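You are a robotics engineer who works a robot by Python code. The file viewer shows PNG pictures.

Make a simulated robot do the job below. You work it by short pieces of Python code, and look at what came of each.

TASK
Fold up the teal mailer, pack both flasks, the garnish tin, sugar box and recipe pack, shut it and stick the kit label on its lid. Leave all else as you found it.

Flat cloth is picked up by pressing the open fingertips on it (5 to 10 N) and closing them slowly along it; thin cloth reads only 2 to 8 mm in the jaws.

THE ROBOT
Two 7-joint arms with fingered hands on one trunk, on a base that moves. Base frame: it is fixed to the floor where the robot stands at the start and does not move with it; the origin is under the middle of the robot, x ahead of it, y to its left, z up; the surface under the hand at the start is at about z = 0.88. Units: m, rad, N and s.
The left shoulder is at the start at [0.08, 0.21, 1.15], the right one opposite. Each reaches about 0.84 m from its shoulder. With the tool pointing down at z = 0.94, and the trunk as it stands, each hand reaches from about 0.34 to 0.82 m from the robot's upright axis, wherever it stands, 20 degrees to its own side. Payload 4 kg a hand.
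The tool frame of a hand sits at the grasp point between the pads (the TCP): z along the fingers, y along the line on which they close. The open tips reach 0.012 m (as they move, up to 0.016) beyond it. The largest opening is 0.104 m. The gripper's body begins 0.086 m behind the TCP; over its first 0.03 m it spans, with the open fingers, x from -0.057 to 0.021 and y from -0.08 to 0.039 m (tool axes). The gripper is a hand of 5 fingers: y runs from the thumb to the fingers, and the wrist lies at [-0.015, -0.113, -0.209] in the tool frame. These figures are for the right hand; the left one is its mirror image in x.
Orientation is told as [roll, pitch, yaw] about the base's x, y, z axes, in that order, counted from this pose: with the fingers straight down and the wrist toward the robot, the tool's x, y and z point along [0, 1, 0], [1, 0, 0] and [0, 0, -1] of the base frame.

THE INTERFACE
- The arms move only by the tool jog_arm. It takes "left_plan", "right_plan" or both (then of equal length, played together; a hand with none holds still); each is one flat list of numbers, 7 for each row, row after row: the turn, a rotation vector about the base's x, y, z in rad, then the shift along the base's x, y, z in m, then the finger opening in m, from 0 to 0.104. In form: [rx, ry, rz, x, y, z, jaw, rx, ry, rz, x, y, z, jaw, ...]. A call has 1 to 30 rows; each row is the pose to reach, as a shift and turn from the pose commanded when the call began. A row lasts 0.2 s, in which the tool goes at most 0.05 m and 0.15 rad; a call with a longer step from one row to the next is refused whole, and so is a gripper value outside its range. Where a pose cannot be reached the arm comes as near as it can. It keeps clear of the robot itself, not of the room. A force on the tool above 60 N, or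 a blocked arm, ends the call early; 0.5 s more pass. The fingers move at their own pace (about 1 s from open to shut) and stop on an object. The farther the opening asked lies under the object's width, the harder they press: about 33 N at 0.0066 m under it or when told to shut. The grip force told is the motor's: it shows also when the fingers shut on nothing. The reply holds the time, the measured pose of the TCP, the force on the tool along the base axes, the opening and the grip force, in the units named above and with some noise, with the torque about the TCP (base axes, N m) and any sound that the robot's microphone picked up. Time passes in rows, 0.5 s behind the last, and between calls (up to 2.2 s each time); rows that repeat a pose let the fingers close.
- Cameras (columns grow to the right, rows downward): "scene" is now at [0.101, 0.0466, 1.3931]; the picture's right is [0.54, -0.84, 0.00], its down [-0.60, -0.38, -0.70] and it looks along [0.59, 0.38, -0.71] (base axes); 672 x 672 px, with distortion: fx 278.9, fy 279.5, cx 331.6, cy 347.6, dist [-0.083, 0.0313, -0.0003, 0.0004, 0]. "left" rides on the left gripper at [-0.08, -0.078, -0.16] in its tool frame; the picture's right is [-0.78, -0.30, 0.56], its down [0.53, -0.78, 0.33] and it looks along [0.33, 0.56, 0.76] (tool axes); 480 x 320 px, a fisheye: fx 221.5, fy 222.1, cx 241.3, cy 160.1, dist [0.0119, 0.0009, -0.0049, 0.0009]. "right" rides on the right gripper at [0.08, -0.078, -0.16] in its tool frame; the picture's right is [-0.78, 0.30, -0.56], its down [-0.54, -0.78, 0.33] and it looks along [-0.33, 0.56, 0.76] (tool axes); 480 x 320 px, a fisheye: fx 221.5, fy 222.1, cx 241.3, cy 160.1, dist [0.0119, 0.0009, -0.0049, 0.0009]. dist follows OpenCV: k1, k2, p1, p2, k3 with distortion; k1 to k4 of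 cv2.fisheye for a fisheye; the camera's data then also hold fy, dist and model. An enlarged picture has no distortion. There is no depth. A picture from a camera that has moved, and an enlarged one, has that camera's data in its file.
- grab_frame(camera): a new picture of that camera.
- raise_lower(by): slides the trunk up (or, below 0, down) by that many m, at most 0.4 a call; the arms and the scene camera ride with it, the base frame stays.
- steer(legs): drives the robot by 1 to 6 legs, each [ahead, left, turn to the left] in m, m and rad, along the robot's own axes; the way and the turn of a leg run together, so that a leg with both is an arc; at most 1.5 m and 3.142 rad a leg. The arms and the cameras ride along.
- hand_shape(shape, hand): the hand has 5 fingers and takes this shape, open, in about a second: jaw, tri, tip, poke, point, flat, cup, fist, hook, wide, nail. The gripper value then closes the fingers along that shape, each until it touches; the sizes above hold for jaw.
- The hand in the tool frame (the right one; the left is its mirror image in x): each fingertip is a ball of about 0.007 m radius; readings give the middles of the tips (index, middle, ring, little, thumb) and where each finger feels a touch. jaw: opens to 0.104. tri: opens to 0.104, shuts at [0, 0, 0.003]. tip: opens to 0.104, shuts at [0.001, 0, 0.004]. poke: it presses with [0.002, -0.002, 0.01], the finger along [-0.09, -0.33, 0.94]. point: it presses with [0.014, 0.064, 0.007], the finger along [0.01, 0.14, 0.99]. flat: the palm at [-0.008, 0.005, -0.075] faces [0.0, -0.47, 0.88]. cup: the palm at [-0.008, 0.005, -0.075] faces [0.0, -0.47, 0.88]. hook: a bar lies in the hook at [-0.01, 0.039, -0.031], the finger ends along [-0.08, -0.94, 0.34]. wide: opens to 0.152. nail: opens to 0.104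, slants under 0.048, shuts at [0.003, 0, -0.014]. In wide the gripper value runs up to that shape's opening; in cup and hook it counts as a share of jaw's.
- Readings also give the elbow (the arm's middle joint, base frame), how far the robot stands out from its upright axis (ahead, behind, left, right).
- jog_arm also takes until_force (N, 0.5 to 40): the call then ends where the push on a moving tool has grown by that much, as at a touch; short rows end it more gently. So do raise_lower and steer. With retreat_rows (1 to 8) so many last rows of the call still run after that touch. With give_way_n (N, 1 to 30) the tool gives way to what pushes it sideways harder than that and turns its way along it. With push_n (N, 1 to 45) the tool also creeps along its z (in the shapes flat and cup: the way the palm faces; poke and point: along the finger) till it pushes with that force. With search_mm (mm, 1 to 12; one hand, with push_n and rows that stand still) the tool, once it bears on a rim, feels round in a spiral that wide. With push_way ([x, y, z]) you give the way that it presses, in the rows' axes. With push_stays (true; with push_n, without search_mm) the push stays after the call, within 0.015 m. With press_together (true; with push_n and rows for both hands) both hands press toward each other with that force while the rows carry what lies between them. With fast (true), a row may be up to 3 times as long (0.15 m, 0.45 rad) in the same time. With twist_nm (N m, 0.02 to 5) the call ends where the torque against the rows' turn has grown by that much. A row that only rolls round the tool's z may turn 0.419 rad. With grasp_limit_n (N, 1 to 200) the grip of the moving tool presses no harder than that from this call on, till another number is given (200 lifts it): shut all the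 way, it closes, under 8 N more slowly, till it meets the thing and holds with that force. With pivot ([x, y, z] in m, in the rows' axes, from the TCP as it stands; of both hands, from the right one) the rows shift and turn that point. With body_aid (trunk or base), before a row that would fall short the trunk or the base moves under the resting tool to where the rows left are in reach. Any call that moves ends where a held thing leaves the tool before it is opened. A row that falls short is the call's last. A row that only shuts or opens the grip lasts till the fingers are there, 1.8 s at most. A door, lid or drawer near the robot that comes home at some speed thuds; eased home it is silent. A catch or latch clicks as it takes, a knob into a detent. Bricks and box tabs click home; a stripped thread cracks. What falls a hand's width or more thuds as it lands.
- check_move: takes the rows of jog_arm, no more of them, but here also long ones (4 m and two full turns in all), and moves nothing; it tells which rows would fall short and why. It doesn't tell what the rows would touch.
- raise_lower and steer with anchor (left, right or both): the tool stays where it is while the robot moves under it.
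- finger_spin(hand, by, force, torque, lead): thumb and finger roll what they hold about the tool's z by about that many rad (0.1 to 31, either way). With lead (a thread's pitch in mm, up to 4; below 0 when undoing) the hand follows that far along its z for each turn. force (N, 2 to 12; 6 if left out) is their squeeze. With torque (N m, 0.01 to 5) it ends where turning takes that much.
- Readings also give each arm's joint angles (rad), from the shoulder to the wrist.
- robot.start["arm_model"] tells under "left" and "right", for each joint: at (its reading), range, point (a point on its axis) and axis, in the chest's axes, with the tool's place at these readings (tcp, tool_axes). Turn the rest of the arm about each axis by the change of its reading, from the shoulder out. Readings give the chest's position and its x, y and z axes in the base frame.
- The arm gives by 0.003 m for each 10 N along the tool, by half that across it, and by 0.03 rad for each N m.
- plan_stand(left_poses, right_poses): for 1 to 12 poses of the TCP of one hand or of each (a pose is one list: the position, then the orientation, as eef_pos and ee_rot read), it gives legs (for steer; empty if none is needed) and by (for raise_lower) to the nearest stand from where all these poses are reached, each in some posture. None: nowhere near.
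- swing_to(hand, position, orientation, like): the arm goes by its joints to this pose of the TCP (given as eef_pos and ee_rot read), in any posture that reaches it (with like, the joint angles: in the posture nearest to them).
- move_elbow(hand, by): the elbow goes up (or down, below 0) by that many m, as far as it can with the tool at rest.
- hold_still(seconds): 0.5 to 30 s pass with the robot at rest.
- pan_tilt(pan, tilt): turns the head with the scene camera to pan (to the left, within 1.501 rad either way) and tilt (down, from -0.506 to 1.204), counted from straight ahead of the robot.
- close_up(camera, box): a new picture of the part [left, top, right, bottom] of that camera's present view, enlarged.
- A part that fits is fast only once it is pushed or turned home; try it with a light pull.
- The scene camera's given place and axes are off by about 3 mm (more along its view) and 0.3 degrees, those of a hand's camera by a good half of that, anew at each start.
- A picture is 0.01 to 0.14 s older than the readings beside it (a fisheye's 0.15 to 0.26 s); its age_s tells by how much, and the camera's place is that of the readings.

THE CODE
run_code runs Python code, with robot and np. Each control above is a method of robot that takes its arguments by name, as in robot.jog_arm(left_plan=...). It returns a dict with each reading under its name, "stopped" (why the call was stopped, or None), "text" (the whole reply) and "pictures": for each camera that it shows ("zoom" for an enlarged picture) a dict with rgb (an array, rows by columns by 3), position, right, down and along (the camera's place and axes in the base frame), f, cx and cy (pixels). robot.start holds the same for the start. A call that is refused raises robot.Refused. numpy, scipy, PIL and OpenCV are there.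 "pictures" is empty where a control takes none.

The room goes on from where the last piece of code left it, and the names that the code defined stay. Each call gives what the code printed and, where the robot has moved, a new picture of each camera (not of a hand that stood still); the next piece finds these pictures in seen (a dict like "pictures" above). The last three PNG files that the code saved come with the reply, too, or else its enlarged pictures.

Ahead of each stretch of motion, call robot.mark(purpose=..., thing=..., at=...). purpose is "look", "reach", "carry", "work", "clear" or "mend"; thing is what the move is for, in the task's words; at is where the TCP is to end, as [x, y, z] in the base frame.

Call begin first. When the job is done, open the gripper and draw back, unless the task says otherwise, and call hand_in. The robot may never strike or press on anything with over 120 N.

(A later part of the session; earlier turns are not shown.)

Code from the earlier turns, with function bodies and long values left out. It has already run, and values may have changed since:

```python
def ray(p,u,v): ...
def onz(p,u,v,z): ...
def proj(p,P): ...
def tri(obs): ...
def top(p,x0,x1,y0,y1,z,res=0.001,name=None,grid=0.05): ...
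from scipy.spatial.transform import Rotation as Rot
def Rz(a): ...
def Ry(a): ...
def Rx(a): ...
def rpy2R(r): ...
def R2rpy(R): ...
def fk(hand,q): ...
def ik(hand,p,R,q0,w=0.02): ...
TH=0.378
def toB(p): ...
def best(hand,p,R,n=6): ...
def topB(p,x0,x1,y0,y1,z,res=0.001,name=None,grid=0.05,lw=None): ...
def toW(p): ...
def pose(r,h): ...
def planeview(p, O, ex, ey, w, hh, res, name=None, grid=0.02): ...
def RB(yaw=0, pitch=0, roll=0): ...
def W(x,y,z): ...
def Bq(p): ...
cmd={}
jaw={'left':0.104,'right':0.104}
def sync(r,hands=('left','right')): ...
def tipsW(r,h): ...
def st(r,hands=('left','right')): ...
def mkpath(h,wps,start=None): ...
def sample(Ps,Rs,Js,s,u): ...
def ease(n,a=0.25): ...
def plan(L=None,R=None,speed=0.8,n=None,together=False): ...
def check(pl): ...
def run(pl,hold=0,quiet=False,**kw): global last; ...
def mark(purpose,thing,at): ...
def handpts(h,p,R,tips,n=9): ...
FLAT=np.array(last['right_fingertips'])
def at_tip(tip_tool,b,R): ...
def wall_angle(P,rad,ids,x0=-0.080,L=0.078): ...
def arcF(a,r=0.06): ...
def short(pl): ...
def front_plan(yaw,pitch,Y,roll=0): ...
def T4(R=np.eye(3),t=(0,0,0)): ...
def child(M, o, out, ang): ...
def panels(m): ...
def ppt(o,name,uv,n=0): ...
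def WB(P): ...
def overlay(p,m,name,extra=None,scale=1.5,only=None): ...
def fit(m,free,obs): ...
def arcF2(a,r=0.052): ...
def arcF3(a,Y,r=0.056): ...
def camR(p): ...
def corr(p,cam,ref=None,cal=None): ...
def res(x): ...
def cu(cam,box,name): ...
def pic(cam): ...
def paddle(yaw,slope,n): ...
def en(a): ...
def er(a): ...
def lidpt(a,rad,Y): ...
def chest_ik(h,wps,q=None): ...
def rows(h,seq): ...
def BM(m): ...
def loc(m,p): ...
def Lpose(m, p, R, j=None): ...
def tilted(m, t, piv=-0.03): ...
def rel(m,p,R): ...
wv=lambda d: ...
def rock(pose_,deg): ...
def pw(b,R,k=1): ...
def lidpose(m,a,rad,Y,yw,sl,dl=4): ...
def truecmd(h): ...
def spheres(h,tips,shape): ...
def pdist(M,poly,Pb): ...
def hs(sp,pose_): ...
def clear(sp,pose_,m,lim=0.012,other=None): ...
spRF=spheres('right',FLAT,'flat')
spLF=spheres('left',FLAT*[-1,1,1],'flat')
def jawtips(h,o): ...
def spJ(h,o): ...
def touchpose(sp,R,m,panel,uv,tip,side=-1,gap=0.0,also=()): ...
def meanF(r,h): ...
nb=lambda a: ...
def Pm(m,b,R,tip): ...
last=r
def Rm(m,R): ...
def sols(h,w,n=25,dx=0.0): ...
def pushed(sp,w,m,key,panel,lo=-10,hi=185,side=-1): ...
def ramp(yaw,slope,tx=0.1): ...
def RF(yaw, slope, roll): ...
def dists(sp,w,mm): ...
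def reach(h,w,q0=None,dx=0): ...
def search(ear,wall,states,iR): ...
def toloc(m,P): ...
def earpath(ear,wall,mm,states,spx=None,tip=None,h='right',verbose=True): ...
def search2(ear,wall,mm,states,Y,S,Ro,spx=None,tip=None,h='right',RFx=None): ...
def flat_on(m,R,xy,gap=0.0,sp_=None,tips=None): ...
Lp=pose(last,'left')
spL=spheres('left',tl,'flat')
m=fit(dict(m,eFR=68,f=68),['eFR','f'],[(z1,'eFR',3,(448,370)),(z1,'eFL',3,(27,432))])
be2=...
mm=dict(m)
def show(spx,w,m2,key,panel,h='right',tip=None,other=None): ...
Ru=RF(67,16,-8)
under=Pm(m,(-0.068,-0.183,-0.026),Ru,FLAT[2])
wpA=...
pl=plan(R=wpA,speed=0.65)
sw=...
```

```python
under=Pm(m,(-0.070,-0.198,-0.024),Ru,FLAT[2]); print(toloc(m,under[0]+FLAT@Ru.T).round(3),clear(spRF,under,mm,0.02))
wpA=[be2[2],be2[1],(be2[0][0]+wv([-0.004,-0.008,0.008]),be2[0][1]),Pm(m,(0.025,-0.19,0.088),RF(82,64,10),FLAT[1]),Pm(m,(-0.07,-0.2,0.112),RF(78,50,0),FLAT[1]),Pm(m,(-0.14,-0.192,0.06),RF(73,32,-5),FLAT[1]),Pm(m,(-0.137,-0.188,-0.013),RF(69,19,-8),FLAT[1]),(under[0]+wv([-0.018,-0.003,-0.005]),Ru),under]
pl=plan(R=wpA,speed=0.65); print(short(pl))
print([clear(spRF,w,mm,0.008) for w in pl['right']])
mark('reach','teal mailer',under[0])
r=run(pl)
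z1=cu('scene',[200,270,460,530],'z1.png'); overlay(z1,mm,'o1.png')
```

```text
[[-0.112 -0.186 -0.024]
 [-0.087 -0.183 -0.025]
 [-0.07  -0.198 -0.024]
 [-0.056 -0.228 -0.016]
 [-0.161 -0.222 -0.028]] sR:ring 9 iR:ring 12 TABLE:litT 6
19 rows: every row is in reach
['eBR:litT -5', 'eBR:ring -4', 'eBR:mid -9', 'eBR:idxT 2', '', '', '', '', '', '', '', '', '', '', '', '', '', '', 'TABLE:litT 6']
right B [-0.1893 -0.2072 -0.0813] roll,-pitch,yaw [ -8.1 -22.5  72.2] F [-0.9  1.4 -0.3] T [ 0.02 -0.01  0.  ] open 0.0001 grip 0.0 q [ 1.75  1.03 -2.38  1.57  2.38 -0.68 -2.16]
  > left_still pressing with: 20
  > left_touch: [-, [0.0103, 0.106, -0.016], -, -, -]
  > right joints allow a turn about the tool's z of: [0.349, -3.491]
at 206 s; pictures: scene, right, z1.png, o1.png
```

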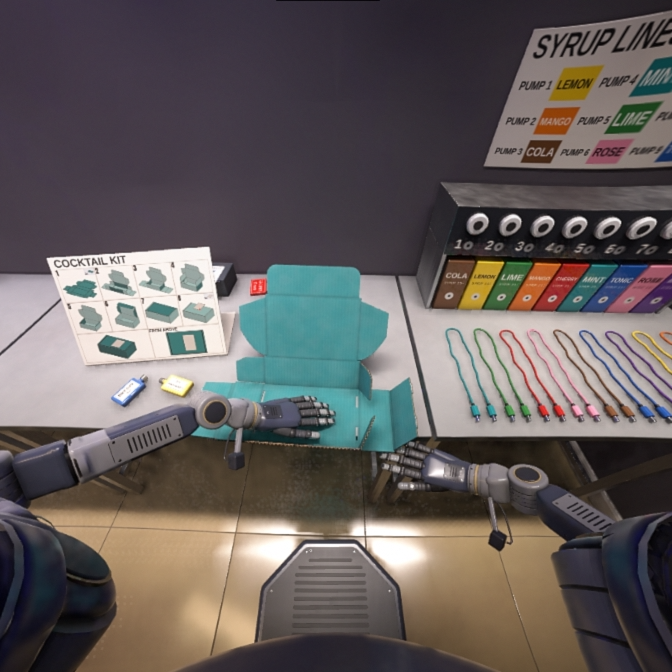

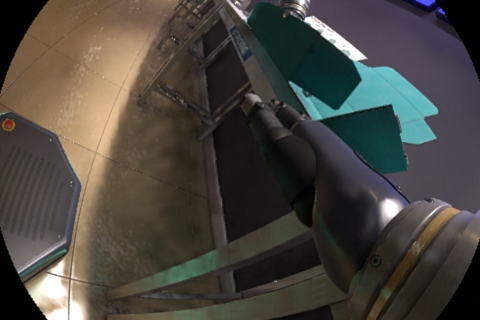

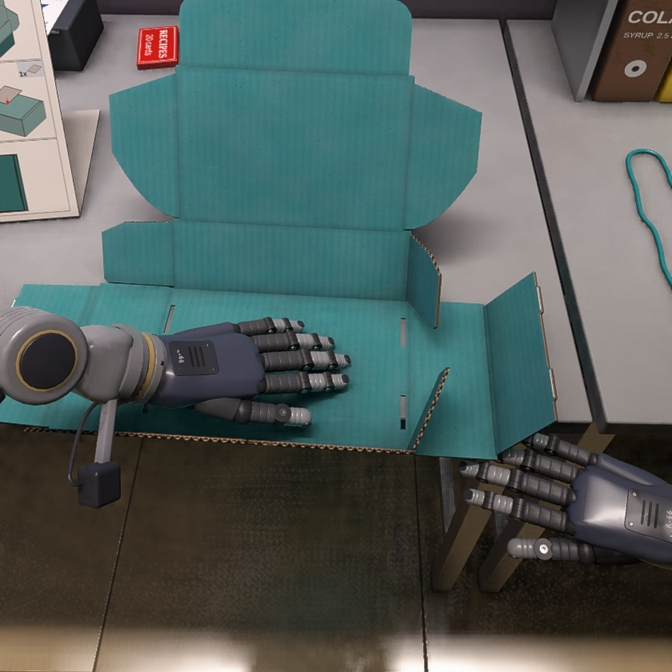

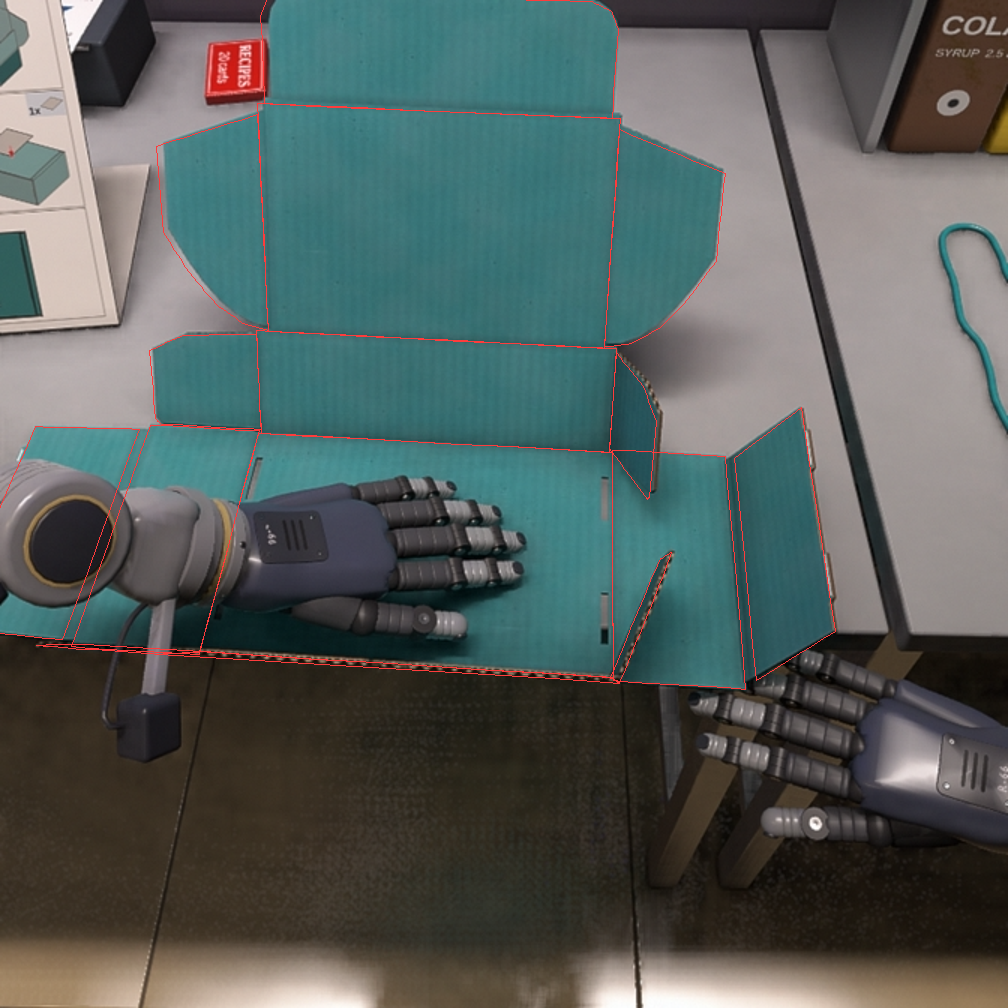

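```python
m=fit(m,['b','eBR'],[(z1,'eBR',3,(440,274)),(z1,'eBL',3,(103,231)),(z1,'lid',1,(176,67)),(z1,'lid',2,(412,76)),(z1,'eBR',2,(437,324))]); mm=dict(m)
sw=[Pm(m,(-0.070,-0.197,-0.004),Ru,FLAT[2]),Pm(m,(-0.064,-0.193,0.02),Ru,FLAT[2]),Pm(m,(-0.052,-0.19,0.036),RF(71,15,-7),FLAT[2]),Pm(m,(-0.048,-0.168,0.046),RF(77,14,-5),FLAT[1]),Pm(m,(-0.034,-0.152,0.056),RF(82,14,-2),FLAT[1]),Pm(m,(-0.028,-0.133,0.060),RF(84,14,0),FLAT[1])]
for w in sw: show(spRF,w,mm,'sR','sR')
mark('work','teal mailer',sw[-1][0])
pl=plan(R=sw[:4],speed=0.3); print(short(pl))
r=run(pl,hold=1); st(r,('left',))
z1=cu('scene',[200,270,460,530],'z1.png'); overlay(z1,dict(m,sR=58),'o1.png')
```

```text
{'b': 55.4587, 'eBR': 70.6487} res [ 0.5 -1.  -1.6  1.1  0.8 -0.1  0.4  0.7 -0.5  1. ]
[[-0.087 -0.182 -0.005]] 7 ring(0.082,-0.075) | sR:ring 1 iR:ring 4 TABLE:litT 7 True
[[-0.081 -0.178  0.019]] 31 midT(0.053,-0.081) | sR:midT 1 True
[[-0.07  -0.176  0.035]] 45 midT(0.059,-0.070) | sR:midT 0 True
[[-0.048 -0.168  0.046]] 58 midT(0.060,-0.048) | eFR:midT 11 sR:midT 1 True
[[-0.034 -0.152  0.056]] 75 midT(0.060,-0.034) | eFR:midT -7 sR:midT 0 True
[[-0.028 -0.133  0.06 ]] 94 midT(0.059,-0.028) | eFR:idx -7 sR:midT 1 True
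9 rows: every row is in reach
right B [-0.1386 -0.1974 -0.0132] roll,-pitch,yaw [ -5.  -24.9  80.3] F [-0.5 -2.3 -1.3] T [-0.02 -0.    0.05] open 0.0001 grip 0.1 q [ 1.49  1.13 -2.14  1.56  2.41 -0.86 -1.94]
  > left_still pressing with: 20
  > left_touch: [-, [0.0102, 0.1064, -0.0162], -, -, -]
  > right_touch: [-, [-0.0069, 0.1159, -0.0211], -, -, -]
  > right joints allow a turn about the tool's z of: [1.745, -2.443]
left B [-0.0976  0.0849 -0.0312] roll,-pitch,yaw [  1.1  -9.5 -73. ] F [ 0.9 -0.4 20.5] T [-1.9  -0.81 -0.04] open 0.0 grip 0.1 q [ 1.08  1.07 -2.05  1.68  1.59 -0.53 -0.86]
  > left_still pressing with: 20
  > left_touch: [-, [0.0102, 0.1064, -0.0162], -, -, -]
  > right_touch: [-, [-0.0069, 0.1159, -0.0211], -, -, -]
  > right joints allow a turn about the tool's z of: [1.745, -2.443]
at 208 s; pictures: scene, right, z1.png, o1.png
```

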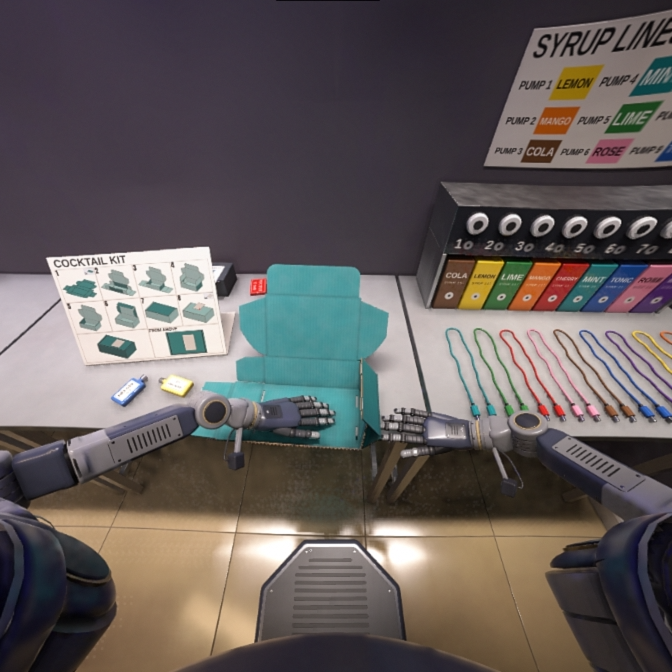

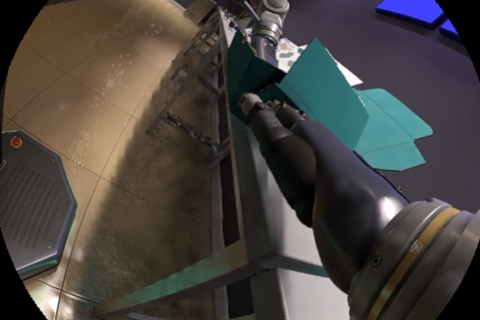

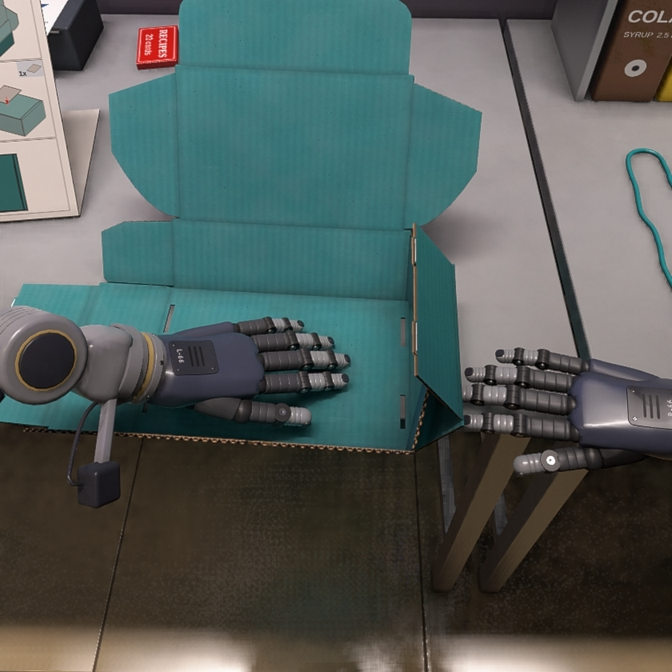

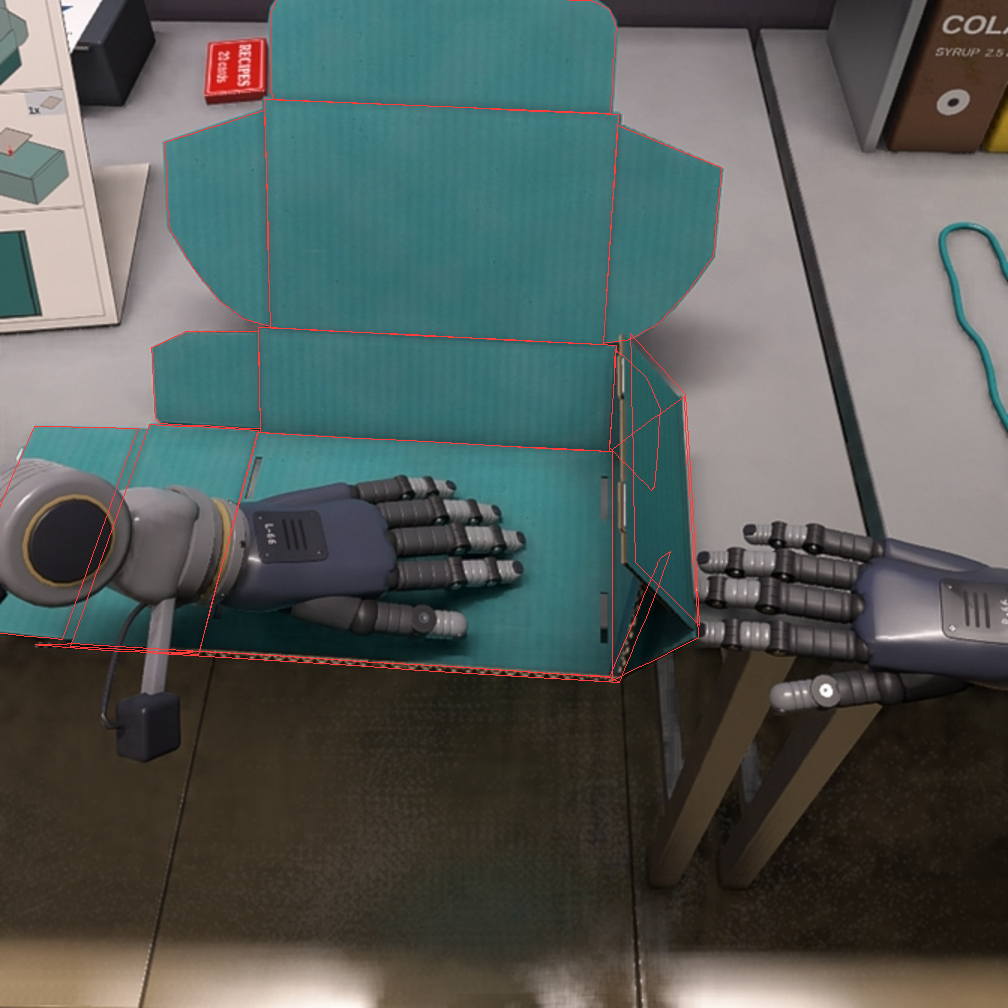

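```python
pl=plan(R=sw[4:],speed=0.3); r=run(pl,hold=2); print(meanF(r,'right'))
z1=cu('scene',[200,270,460,530],'z1.png'); overlay(z1,dict(m,sR=92,iR=70,eFR=92,eBR=92),'o1.png')
z2=cu('right',[150,0,390,240],'z2.png')
```

```text
right B [-0.1146 -0.1658  0.0019] roll,-pitch,yaw [ -0.1 -25.2  84.1] F [-1.3 -2.7 -0.3] T [ 0.11 -0.07  0.09] open 0.0001 grip 0.1 q [ 1.29  1.11 -2.02  1.48  2.38 -0.95 -1.79]
  > left_mean force: [-0.66, -0.46, 20.89]
  > left_still pressing with: 20
  > left_touch: [-, [0.0106, 0.1066, -0.0157], -, -, -]
  > right_mean force: [-0.39, -3.44, -1.17]
  > right_touch: [-, [-0.0064, 0.1143, -0.0184], -, -, -]
  > right joints allow a turn about the tool's z of: [1.571, -2.094]
[-1.63 -3.05 -1.17]
at 210 s; pictures: scene, right, z1.png, o1.png, z2.png
```

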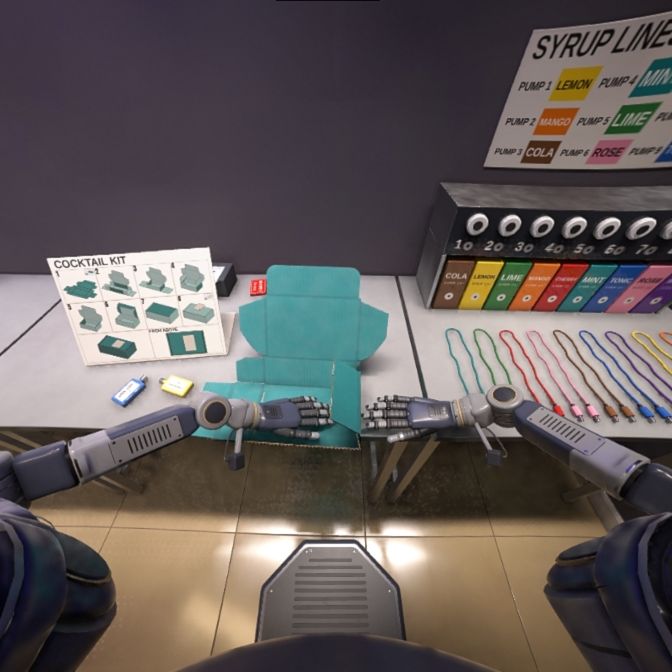

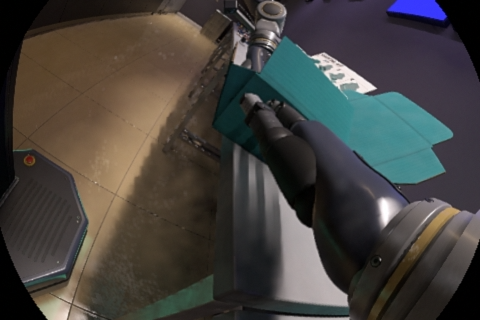

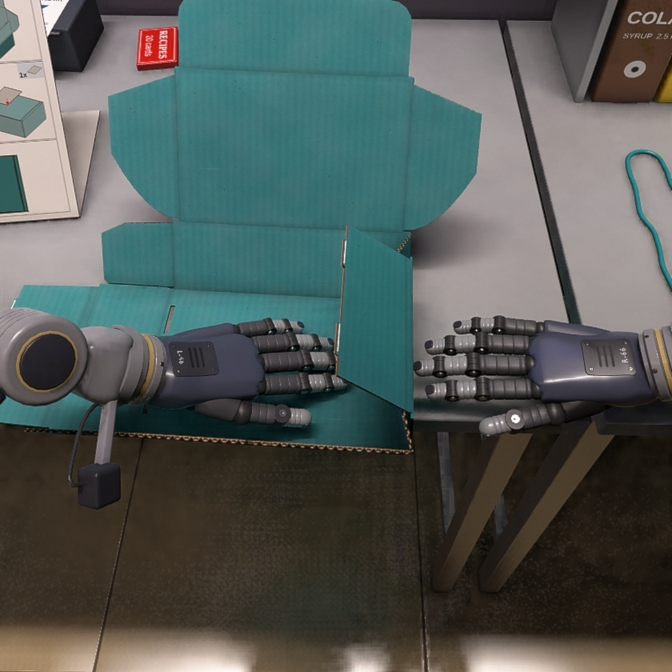

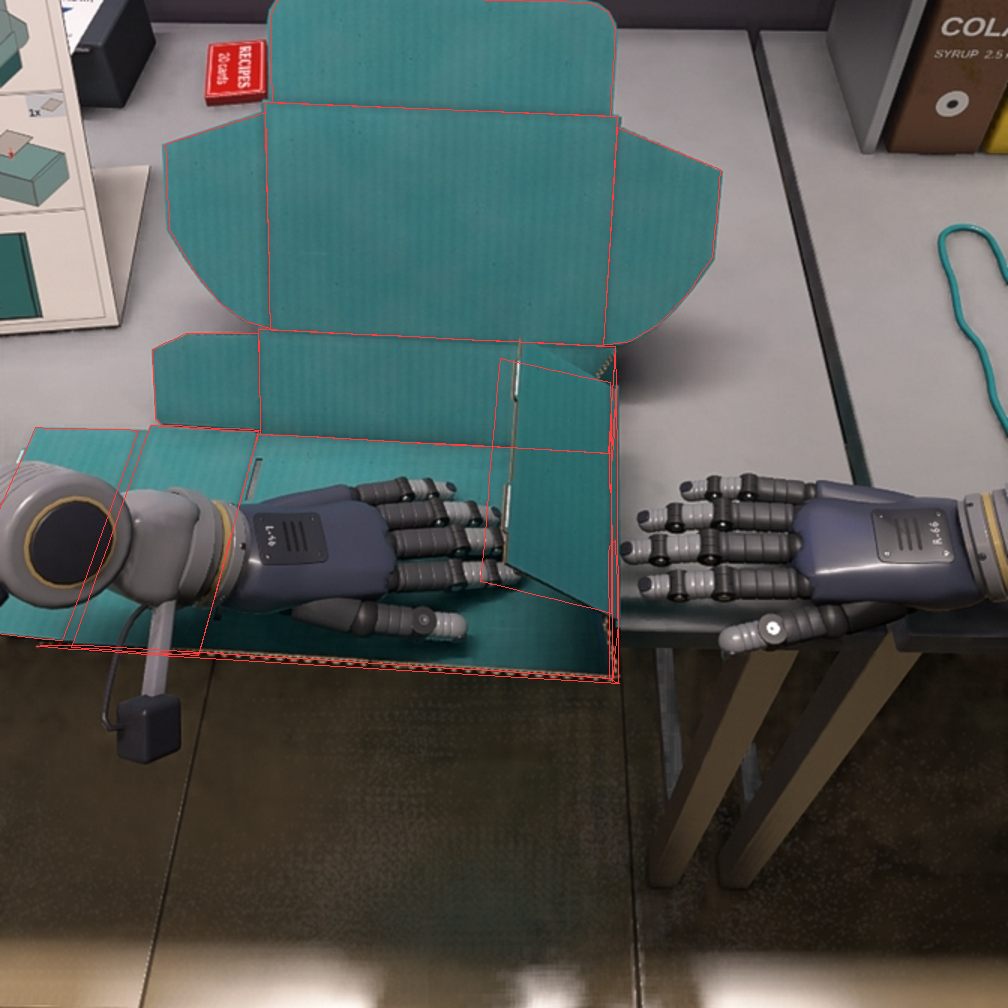

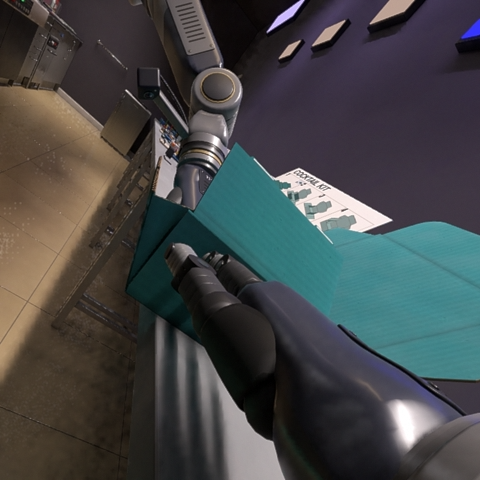

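```python
mm=dict(m,sR=52,iR=62,eFR=75,eBR=75)
Rn=RF(58,38,-12)
nd=[touchpose(spRF,Rn,dict(mm,f=a),'f',(0.058,0.075),FLAT[1],gap=g) for a,g in ((66,0.012),(86,0))]; print(touchpose.info)
for w,a in zip(nd,(66,86)): print(toloc(m,w[0]+FLAT@w[1].T).round(3),clear(spRF,w,dict(mm,f=a),0.02,(spL,Lp)),reach('right',w)[0])
wpR=[sw[4],(sw[3][0]+wv([-0.004,-0.008,0]),sw[3][1]),Pm(m,(-0.095,-0.195,0.05),RF(74,22,-6),FLAT[1]),Pm(m,(-0.148,-0.14,0.055),RF(64,33,-10),FLAT[1]),nd[0],nd[1]]
pl=plan(R=wpR,speed=0.55); print(short(pl))
for w in pl['right']: print(toloc(m,w[0]+w[1]@FLAT[1]).round(3),'|',clear(spRF,w,mm,0.012))
# left pinch on the tuck's top edge
def lidpose(th,o,roll=-25,dep=0.022,Y=0.055,behind=True):
    R=Rz(TH)@BM(m)[:3,:3]@Rz(-TH)@RB(0,0,roll)
    L=0.308-dep; P=np.array([0.081+L*np.cos(np.radians(th))+0.0015,Y,L*np.sin(np.radians(th))])
    if behind: P[0]=0.081+0.308*np.cos(np.radians(th))+0.004-o/2; P[2]=0.308*np.sin(np.radians(th))-dep
    return (WB(loc(m,P)),R,o)
for roll in (-25,25):
    w=lidpose(88,0.02,roll); print(roll,Bq(w[0]),'wrist',Bq(w[0]+w[1]@[0.015,-0.113,-0.209]))
for th,o in ((55,0.08),(70,0.05),(88,0.01)):
    w=lidpose(th,o); print(th,reach('left',w),clear(spJ('left',o),w,dict(mm,b=th,lid=0),0.02))
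```

```text
litT on f at u=0.079 v=0.118 (s=0.038)
[[-0.18  -0.075  0.034]
 [-0.155 -0.075  0.03 ]
 [-0.14  -0.091  0.036]
 [-0.129 -0.118  0.053]
 [-0.232 -0.103  0.048]] f:litT 12 eFR:lit 16 False
[[-0.148 -0.075  0.059]
 [-0.123 -0.075  0.055]
 [-0.107 -0.091  0.061]
 [-0.096 -0.118  0.078]
 [-0.2   -0.103  0.073]] f:litT -0 eFR:litT 6 True
14 rows: right hand would fall short: row 11 (row 11: joint 3 at its end (1 is at the shoulder); short by 0.018 m and 0.035 rad; another posture of the arm reaches the last pose; with body_aid the robot looks for a place from which the row
[[-0.031 -0.143  0.058]] | eFR:midT -6 sR:ring -7 iR:mid -5
[[-0.036 -0.158  0.054]] | eFR:midT 6 sR:mid -8 iR:mid 3
[[-0.051 -0.175  0.046]] | sR:midT -1
[[-0.069 -0.189  0.046]] | sR:midT 11
[[-0.09  -0.196  0.049]] | 
[[-0.107 -0.187  0.052]] | 
[[-0.125 -0.171  0.056]] | 
[[-0.141 -0.152  0.057]] | 
[[-0.151 -0.134  0.053]] | 
[[-0.156 -0.106  0.043]] | 
[[-0.157 -0.08   0.033]] | 
[[-0.15  -0.072  0.034]] | f:litT 6 eFR:lit 11
[[-0.134 -0.072  0.046]] | f:lit -5 eFR:lit -1
[[-0.123 -0.075  0.055]] | f:ring -8 eFR:lit 3
-25 [0.0325 0.1005 0.2888] wrist [-0.073   0.2103  0.4719]
25 [0.0325 0.1005 0.2888] wrist [-0.0856  0.0341  0.4846]
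55 (np.True_, array([ 0.5575,  1.7517, -1.7605,  1.1351,  1.8453, -0.7176,  0.6216])) tuck:lit -1
70 (np.True_, array([ 0.7105,  1.8862, -1.7218,  1.4045,  1.8274, -0.7229,  0.7811])) tuck:lit 5
88 (np.True_, array([ 0.9108,  1.9643, -1.6105,  1.7143,  1.7507, -0.739 ,  0.9633])) tuck:idxT 2
at 210 s; pictures: scene
```

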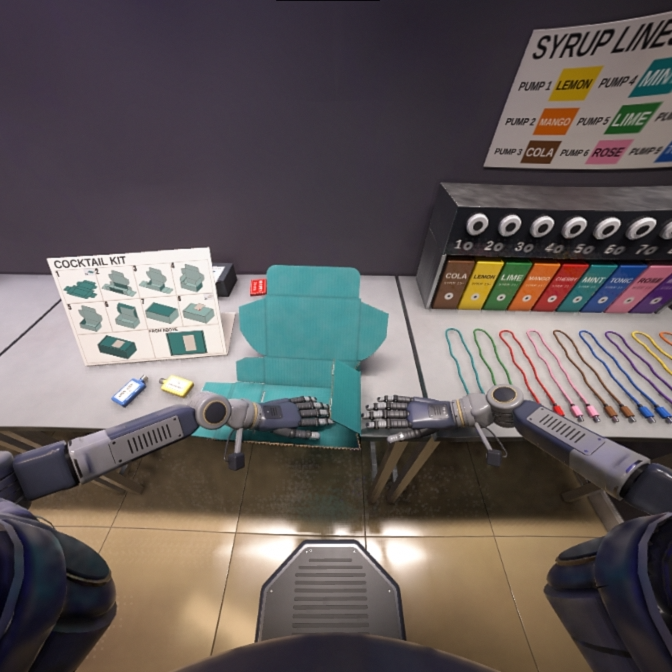

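```python
Rn=RF(74,26,-4)
nd=[Pm(m,(-0.128,-0.108,0.058),Rn,FLAT[3]),Pm(m,(-0.096,-0.108,0.064),Rn,FLAT[3])]
for w,a in zip(nd,(66,86)): print(toloc(m,w[0]+FLAT@w[1].T).round(3),clear(spRF,w,dict(mm,f=a),0.02,(spL,Lp)),reach('right',w)[0],pushed(spRF,w,mm,'f','f',hi=120))
wpR=[sw[4],(sw[3][0]+wv([-0.004,-0.008,0]),sw[3][1]),Pm(m,(-0.10,-0.19,0.048),RF(76,20,-5),FLAT[1]),Pm(m,(-0.142,-0.135,0.045),RF(74,25,-4),FLAT[1]),nd[0]]
pl=plan(R=wpR,speed=0.55); print(short(pl))
for w in pl['right']: print(toloc(m,w[0]+w[1]@FLAT[1]).round(3),'|',clear(spRF,w,mm,0.012))
```

```text
[[-0.188 -0.073  0.051]
 [-0.164 -0.067  0.046]
 [-0.145 -0.081  0.048]
 [-0.128 -0.108  0.058]
 [-0.233 -0.113  0.058]] f:litT 9 eFR:lit 14 True ('58 lit(0.077,0.113)', np.float64(58.0))
[[-0.156 -0.073  0.057]
 [-0.132 -0.067  0.052]
 [-0.113 -0.081  0.054]
 [-0.096 -0.108  0.064]
 [-0.201 -0.113  0.064]] f:litT 0 eFR:lit 7 True ('85 litT(0.065,0.108)', np.float64(85.0))
11 rows: every row is in reach
[[-0.031 -0.144  0.058]] | eFR:midT -7 sR:ring -8 iR:mid -4
[[-0.039 -0.162  0.052]] | eFR:midT 10 sR:mid -7 iR:mid 7
[[-0.056 -0.179  0.045]] | sR:midT 3
[[-0.08  -0.19   0.047]] | sR:midT 10
[[-0.102 -0.189  0.048]] | 
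[[-0.12  -0.172  0.047]] | 
[[-0.135 -0.148  0.046]] | 
[[-0.147 -0.125  0.045]] | 
[[-0.157 -0.1    0.046]] | f:litT 12 eFR:litT 11
[[-0.162 -0.079  0.046]] | f:litT 8 eFR:lit 11
[[-0.164 -0.067  0.046]] | f:litT 10
at 210 s; pictures: scene
```

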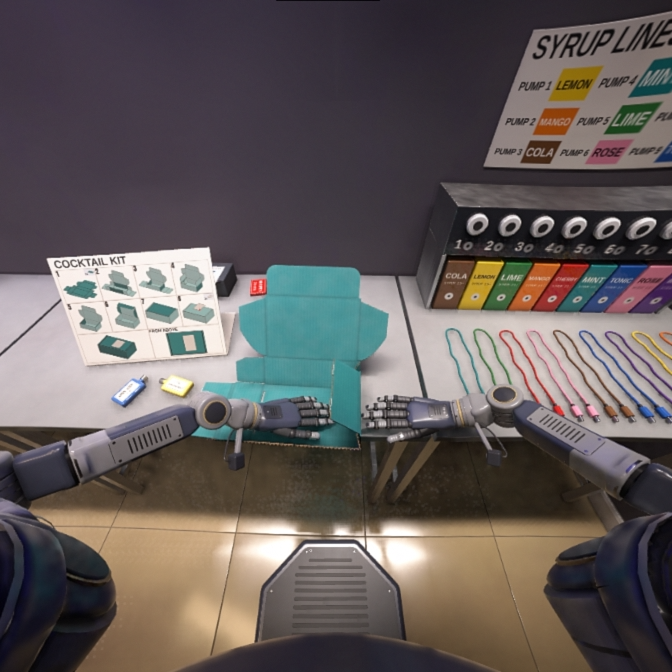

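```python
mark('work','teal mailer',nd[1][0])
j=jaw['right']; lerp=lambda a,b,s:(a[0]+(b[0]-a[0])*s,b[1],j)
pl['right']+=[lerp(nd[0],nd[1],s) for s in (0.45,0.85,1.0,1.0,0.9,0.8,0.72)]
r=run(pl)
z1=cu('scene',[200,270,460,530],'z1.png'); overlay(z1,dict(mm,f=78),'o1.png')
```

```text
right B [-0.2349 -0.0988  0.0107] roll,-pitch,yaw [ -3.7 -12.8  76.4] F [-0.4 -0.6 -0.6] T [ 0.   -0.04  0.01] open 0.0001 grip 0.1 q [ 1.38  1.28 -2.44  2.14  1.31 -0.26 -0.71]
  > left_still pressing with: 20
  > left_touch: [-, [0.0111, 0.1058, -0.0162], -, -, -]
  > right joints allow a turn about the tool's z of: [0.349, 0.0]
at 214 s; pictures: scene, right, z1.png, o1.png
```

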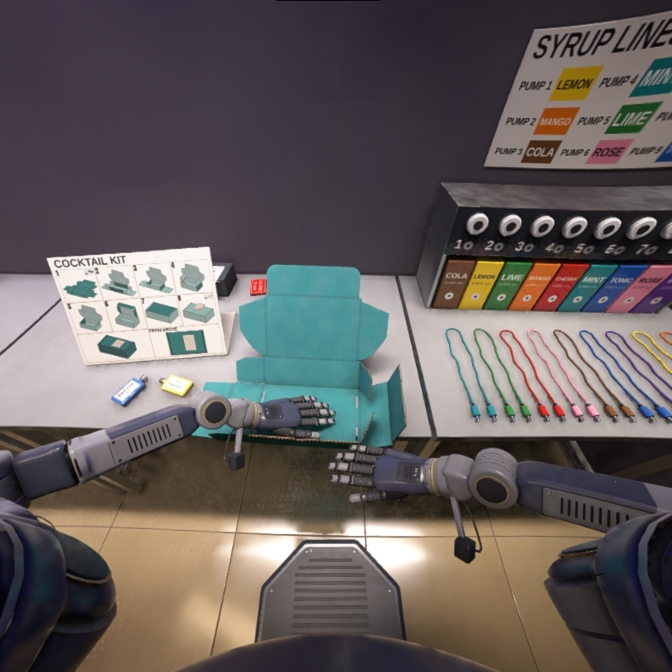

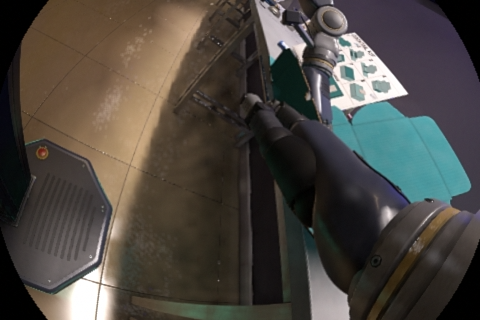

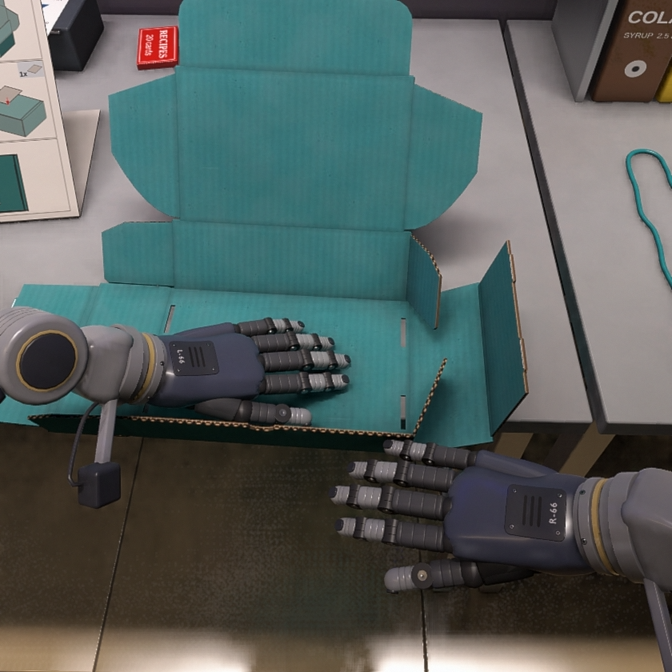

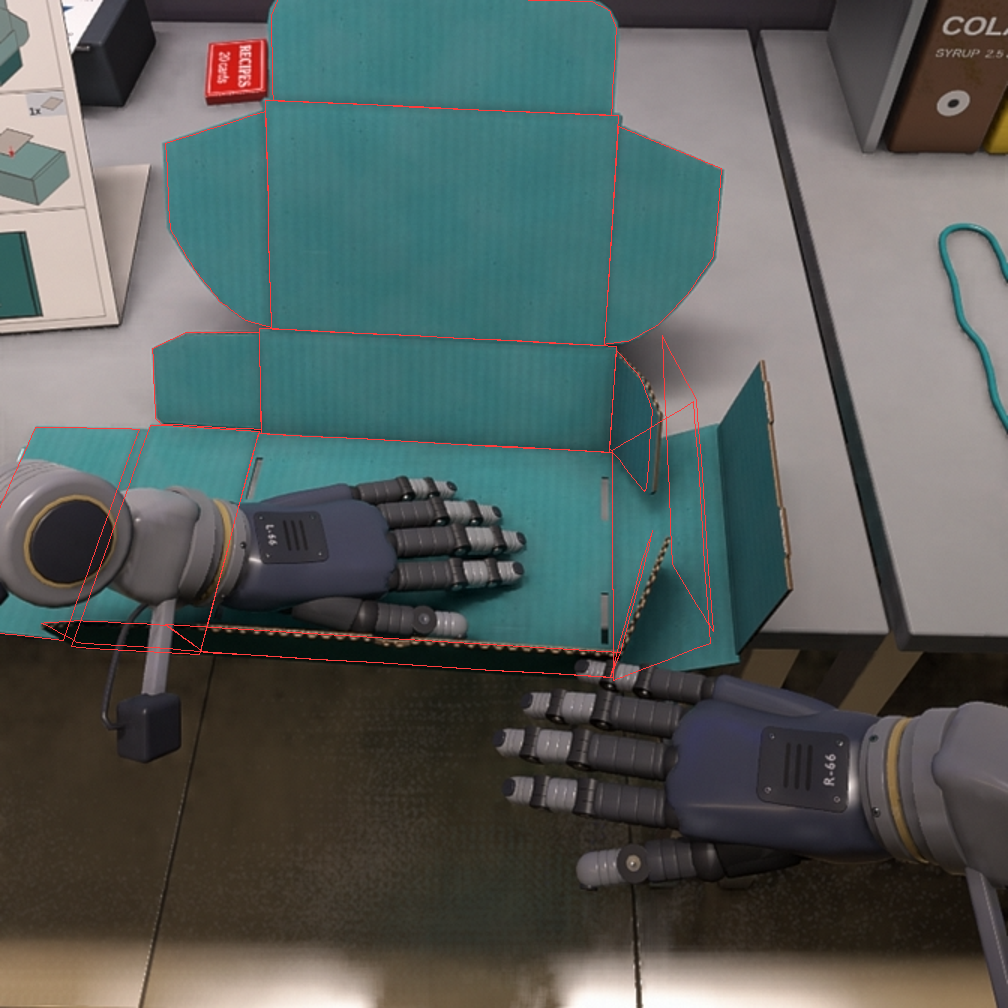

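```python
m=fit(dict(m,sR=25,iR=65,f=77),['sR','iR','f','eFR','eBR'],[(z1,'sR',2,(492,442)),(z1,'sR',1,(479,283)),(z1,'iR',1,(509,241)),(z1,'iR',2,(526,394)),(z1,'eFR',3,(445,359)),(z1,'eFL',3,(29,417)),(z1,'eBR',3,(440,276))]); mm=dict(m)
truecmd('left'); RL=cmd['left'][1]
Lup=flat_on(m,RL,(0.003,-0.055),0.012)
hovL=lidpose(55.5,0.104); hovL=(hovL[0]+np.array([0,0,0.02]),hovL[1],jaw['left'])
print('hover flat',clear(spLF,hovL,mm,0.04),'| jaw',clear(spJ('left',0.104),hovL,mm,0.04))
def slerpR(A,B_,s): return Rot.from_rotvec(Rot.from_matrix(B_@A.T).as_rotvec()*s).as_matrix()@A
w1=(Lup[0]+wv([0.004,0.004,0.06]),RL); w2=(Lup[0]*0.7+hovL[0]*0.3+wv([-0.02,0,0.11]),slerpR(RL,hovL[1],0.3)); w3=(Lup[0]*0.3+hovL[0]*0.7+wv([-0.02,0,0.10]),slerpR(RL,hovL[1],0.72))
l0=cmd['left']; lift=[(l0[0]+(Lup[0]-l0[0])*s,RL,jaw['left']) for s in (0.25,0.5,0.75,1.0)]
cmd['left']=Lup; rest=plan(L=[w1,w2,w3,hovL],speed=0.75)['left']; cmd['left']=l0
pl={'left':lift+rest}; print(short(pl))
Rp=pose(last,'right')
for w in pl['left'][3:]: print(toloc(m,w[0]).round(3),clear(spLF,w,mm,0.025,(spRF,Rp)))
chest_ik('left',[w1,w2,w3,hovL])
```

```text
{'sR': 28.5565, 'iR': 54.4372, 'f': 76.6382, 'eFR': 68.1358, 'eBR': 71.2649} res [ 1.5 -0.1  0.7  0.  -1.1 -0.6  1.1 -0.9  0.3 -0.7 -1.7 -0.  -0.2 -2.8]
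left commanded [-0.1002  0.0903 -0.0423] was [-0.0991  0.0891 -0.0294]
hover flat tuck:lit 21 | jaw tuck:lit 2
20 rows: every row is in reach
[[-0.044  0.036 -0.007]] base:midT 12 f:thT 12 TABLE:midT 15
[[-0.043  0.037  0.007]] f:thT 16
[[-0.042  0.039  0.029]] f:thT 22
[[-0.039  0.041  0.06 ]] 
[[-0.031  0.042  0.096]] 
[[-0.016  0.041  0.131]] 
[[0.001 0.041 0.163]] 
[[0.017 0.041 0.189]] 
[[0.035 0.042 0.215]] 
[[0.054 0.043 0.24 ]] 
[[0.076 0.045 0.26 ]] 
[[0.098 0.047 0.272]] 
[[0.123 0.049 0.274]] 
[[0.15  0.051 0.271]] tuck:ringT 19
[[0.176 0.053 0.265]] tuck:litT 17
[[0.196 0.054 0.258]] tuck:lit 19
[[0.207 0.055 0.252]] tuck:lit 21
[ 1.04  1.31 -1.9   1.84  1.63 -0.69 -0.62] 0.0 0.0 elbow [-0.29  0.46  0.32] wrist [-0.12  0.22  0.25]
[ 0.99  1.58 -1.63  1.84  1.78 -0.76 -0.11] 0.0 0.0 elbow [-0.27  0.47  0.39] wrist [-0.09  0.23  0.37]
[ 0.83  1.81 -1.56  1.55  1.86 -0.8   0.41] 0.0 0.0 elbow [-0.24  0.43  0.46] wrist [-0.03  0.22  0.46]
[ 0.6   1.77 -1.68  1.2   1.79 -0.78  0.67] 0.0 0.0 elbow [-0.19  0.39  0.45] wrist [0.05 0.2  0.44]
at 214 s; pictures: scene
```

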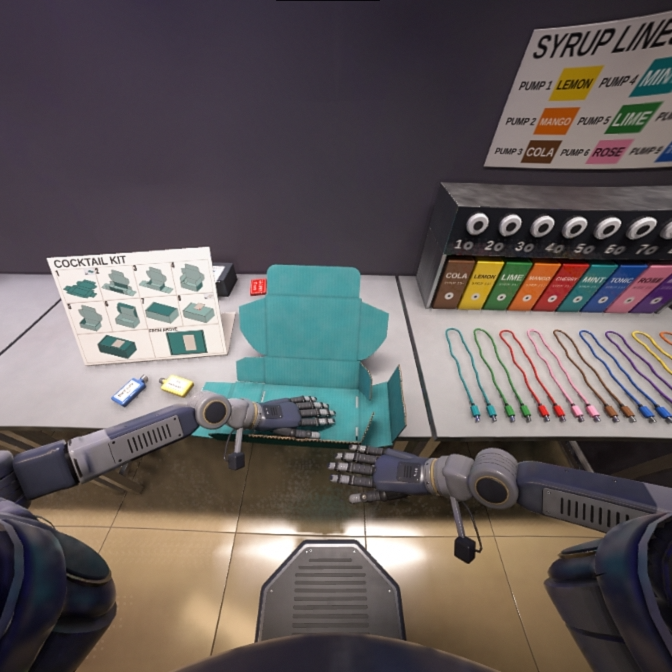

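```python
hovL=(hovL[0]+wv([0.012,0,0.002]),hovL[1],jaw['left'])
cmd['left']=Lup; rest=plan(L=[w1,w2,(w3[0]+wv([0.004,0,0.005]),w3[1]),hovL],speed=0.8)['left']; cmd['left']=l0
pl={'left':lift+rest}
mark('reach','teal mailer',hovL[0])
r=run(pl)
r=robot.hand_shape(shape='jaw',hand='left'); last=r; jaw['left']=0.104; st(r,('left',))
z1=cu('scene',[200,240,460,500],'z1.png'); overlay(z1,m,'o1.png')
```

```text
left B [0.1675 0.0918 0.2556] roll,-pitch,yaw [-24.7   0.   -4.5] F [ 1.4 -0.   0.9] T [-0.01  0.    0.01] open 0.0 grip 0.1 q [ 0.58  1.71 -1.57  1.15  1.69 -0.86  0.66]
  > left joints allow a turn about the tool's z of: [1.396, -1.571]
left B [0.1658 0.0929 0.2556] roll,-pitch,yaw [-24.5  -0.2  -4.6] F [-0.5 -0.4 -0.5] T [0.01 0.01 0.01] open 0.0992 grip 0.0 q [ 0.58  1.71 -1.57  1.16  1.69 -0.86  0.66]
at 219 s; pictures: scene, left, z1.png, o1.png
```

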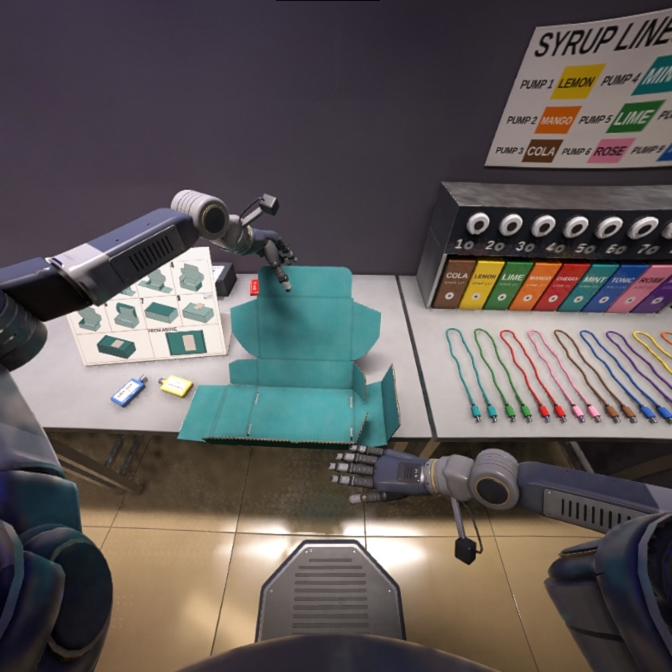

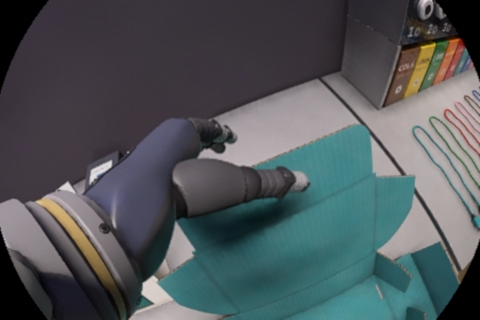

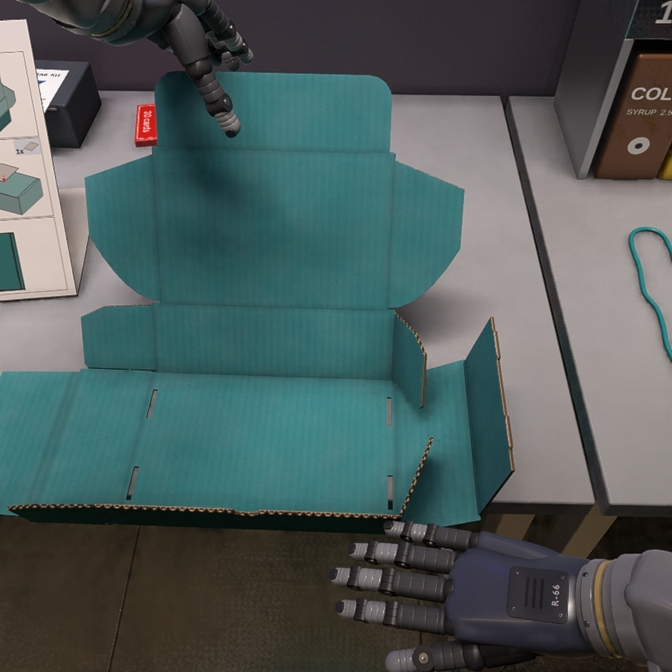

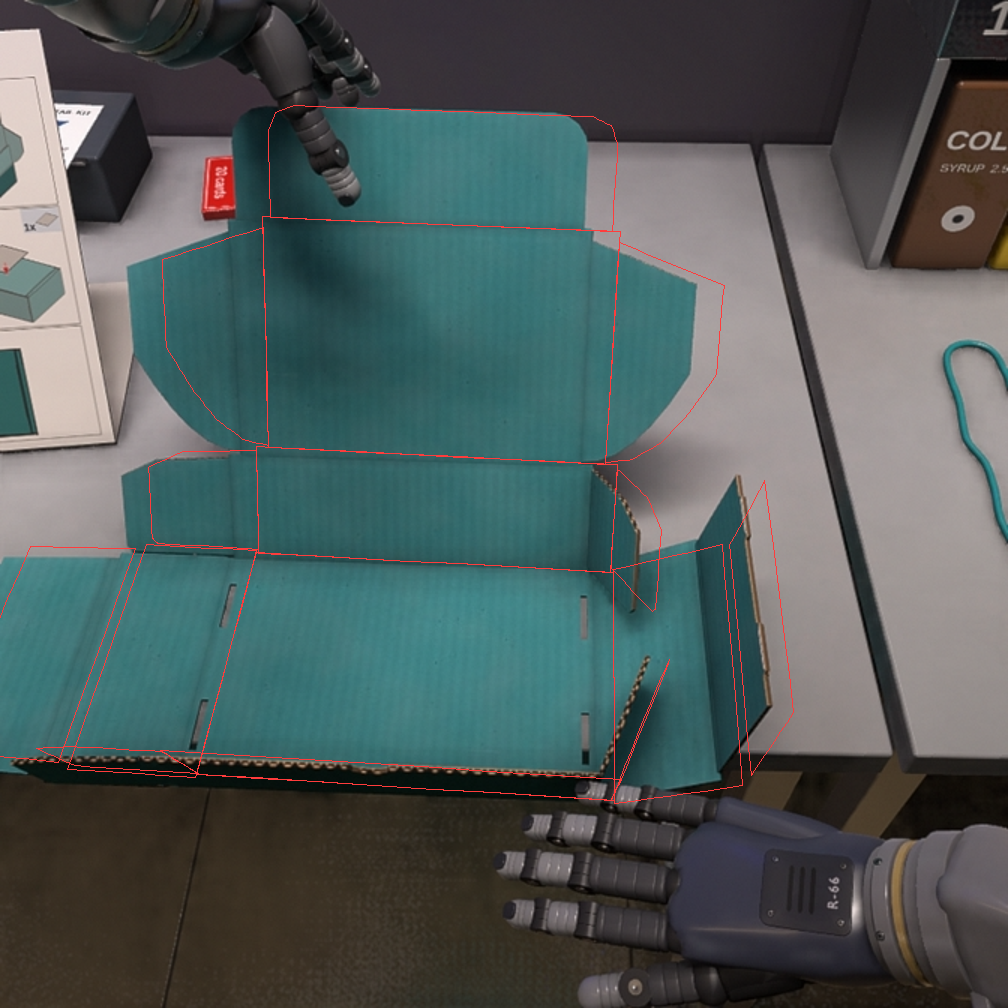

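```python
m=fit(m,['x','y','yaw','b','f','sR','iR'],[(z1,'sR',2,(480,519)),(z1,'sR',1,(463,361)),(z1,'iR',1,(493,317)),(z1,'iR',2,(514,470)),(z1,'eFR',3,(432,438)),(z1,'eFL',3,(9,508)),(z1,'eBR',3,(426,354)),(z1,'eBL',3,(82,317)),(z1,'lid',1,(153,148)),(z1,'lid',2,(395,154)),(z1,'iL',2,(3,372)),(z1,'wL',5,(85,178))]); mm=dict(m)
overlay(z1,m,'o1.png')
arc=[]
for th,o,dep in ((m['b']-1,0.10,0.030),(63,0.085,0.032),(71,0.062,0.03),(79,0.04,0.026),(86,0.02,0.024)):
    w=lidpose(th,o,dep=dep,Y=0.045); w=(w[0]+wv([0.002,0,0]),w[1],o); arc.append(w)
    s=spJ('left',o); Pb=hs(s,w[:2]); hit=None
    for a in np.arange(100,40,-0.5):
        d,q=pdist(*panels(dict(mm,b=a,lid=0))['tuck'],Pb); d=d-s[1]; fi=[i for i,n in enumerate(s[2]) if not n.startswith('th')]
        if d[fi].min()<0: i=fi[d[fi].argmin()]; hit=(a,s[2][i],q[i,:2].round(3)); break
    print(th,o,toloc(m,w[0]).round(3),hit)
print(toloc(m,pose(last,'left')[0]).round(3), np.array(last['left_fingertips']))
```

```text
{'x': -0.0593, 'y': 0.0651, 'yaw': -2.6584, 'b': 56.9309, 'f': 76.4333, 'sR': 30.6084, 'iR': 51.624} res [ 0.7  0.8  1.9 -1.8 -0.  -1.1  0.1  0.2  0.1  0.  -1.3 -0.3 -0.7  0.4 -0.9  0.2  0.2  0.2 -0.5  0.5 -0.2 -0.3  0.7  0.1]
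55.9309 0.1 [[0.21  0.045 0.225]] (np.float64(61.0), 'lit', array([0.07 , 0.114]))
63 0.085 [[0.184 0.045 0.242]] (np.float64(65.5), 'lit', array([0.072, 0.112]))
71 0.062 [[0.156 0.045 0.261]] (np.float64(70.5), 'lit', array([0.072, 0.106]))
79 0.04 [[0.126 0.045 0.276]] (np.float64(77.5), 'lit', array([0.069, 0.103]))
86 0.02 [[0.098 0.045 0.283]] (np.float64(85.0), 'idxT', array([0.047, 0.038]))
[[0.224 0.038 0.253]] [[-0.0059  0.0595  0.0032]
 [ 0.011   0.0588  0.004 ]
 [ 0.0277  0.0666 -0.0017]
 [ 0.0453  0.0603 -0.0208]
 [-0.0083 -0.0536  0.0027]]
at 219 s; pictures: o1.png
```

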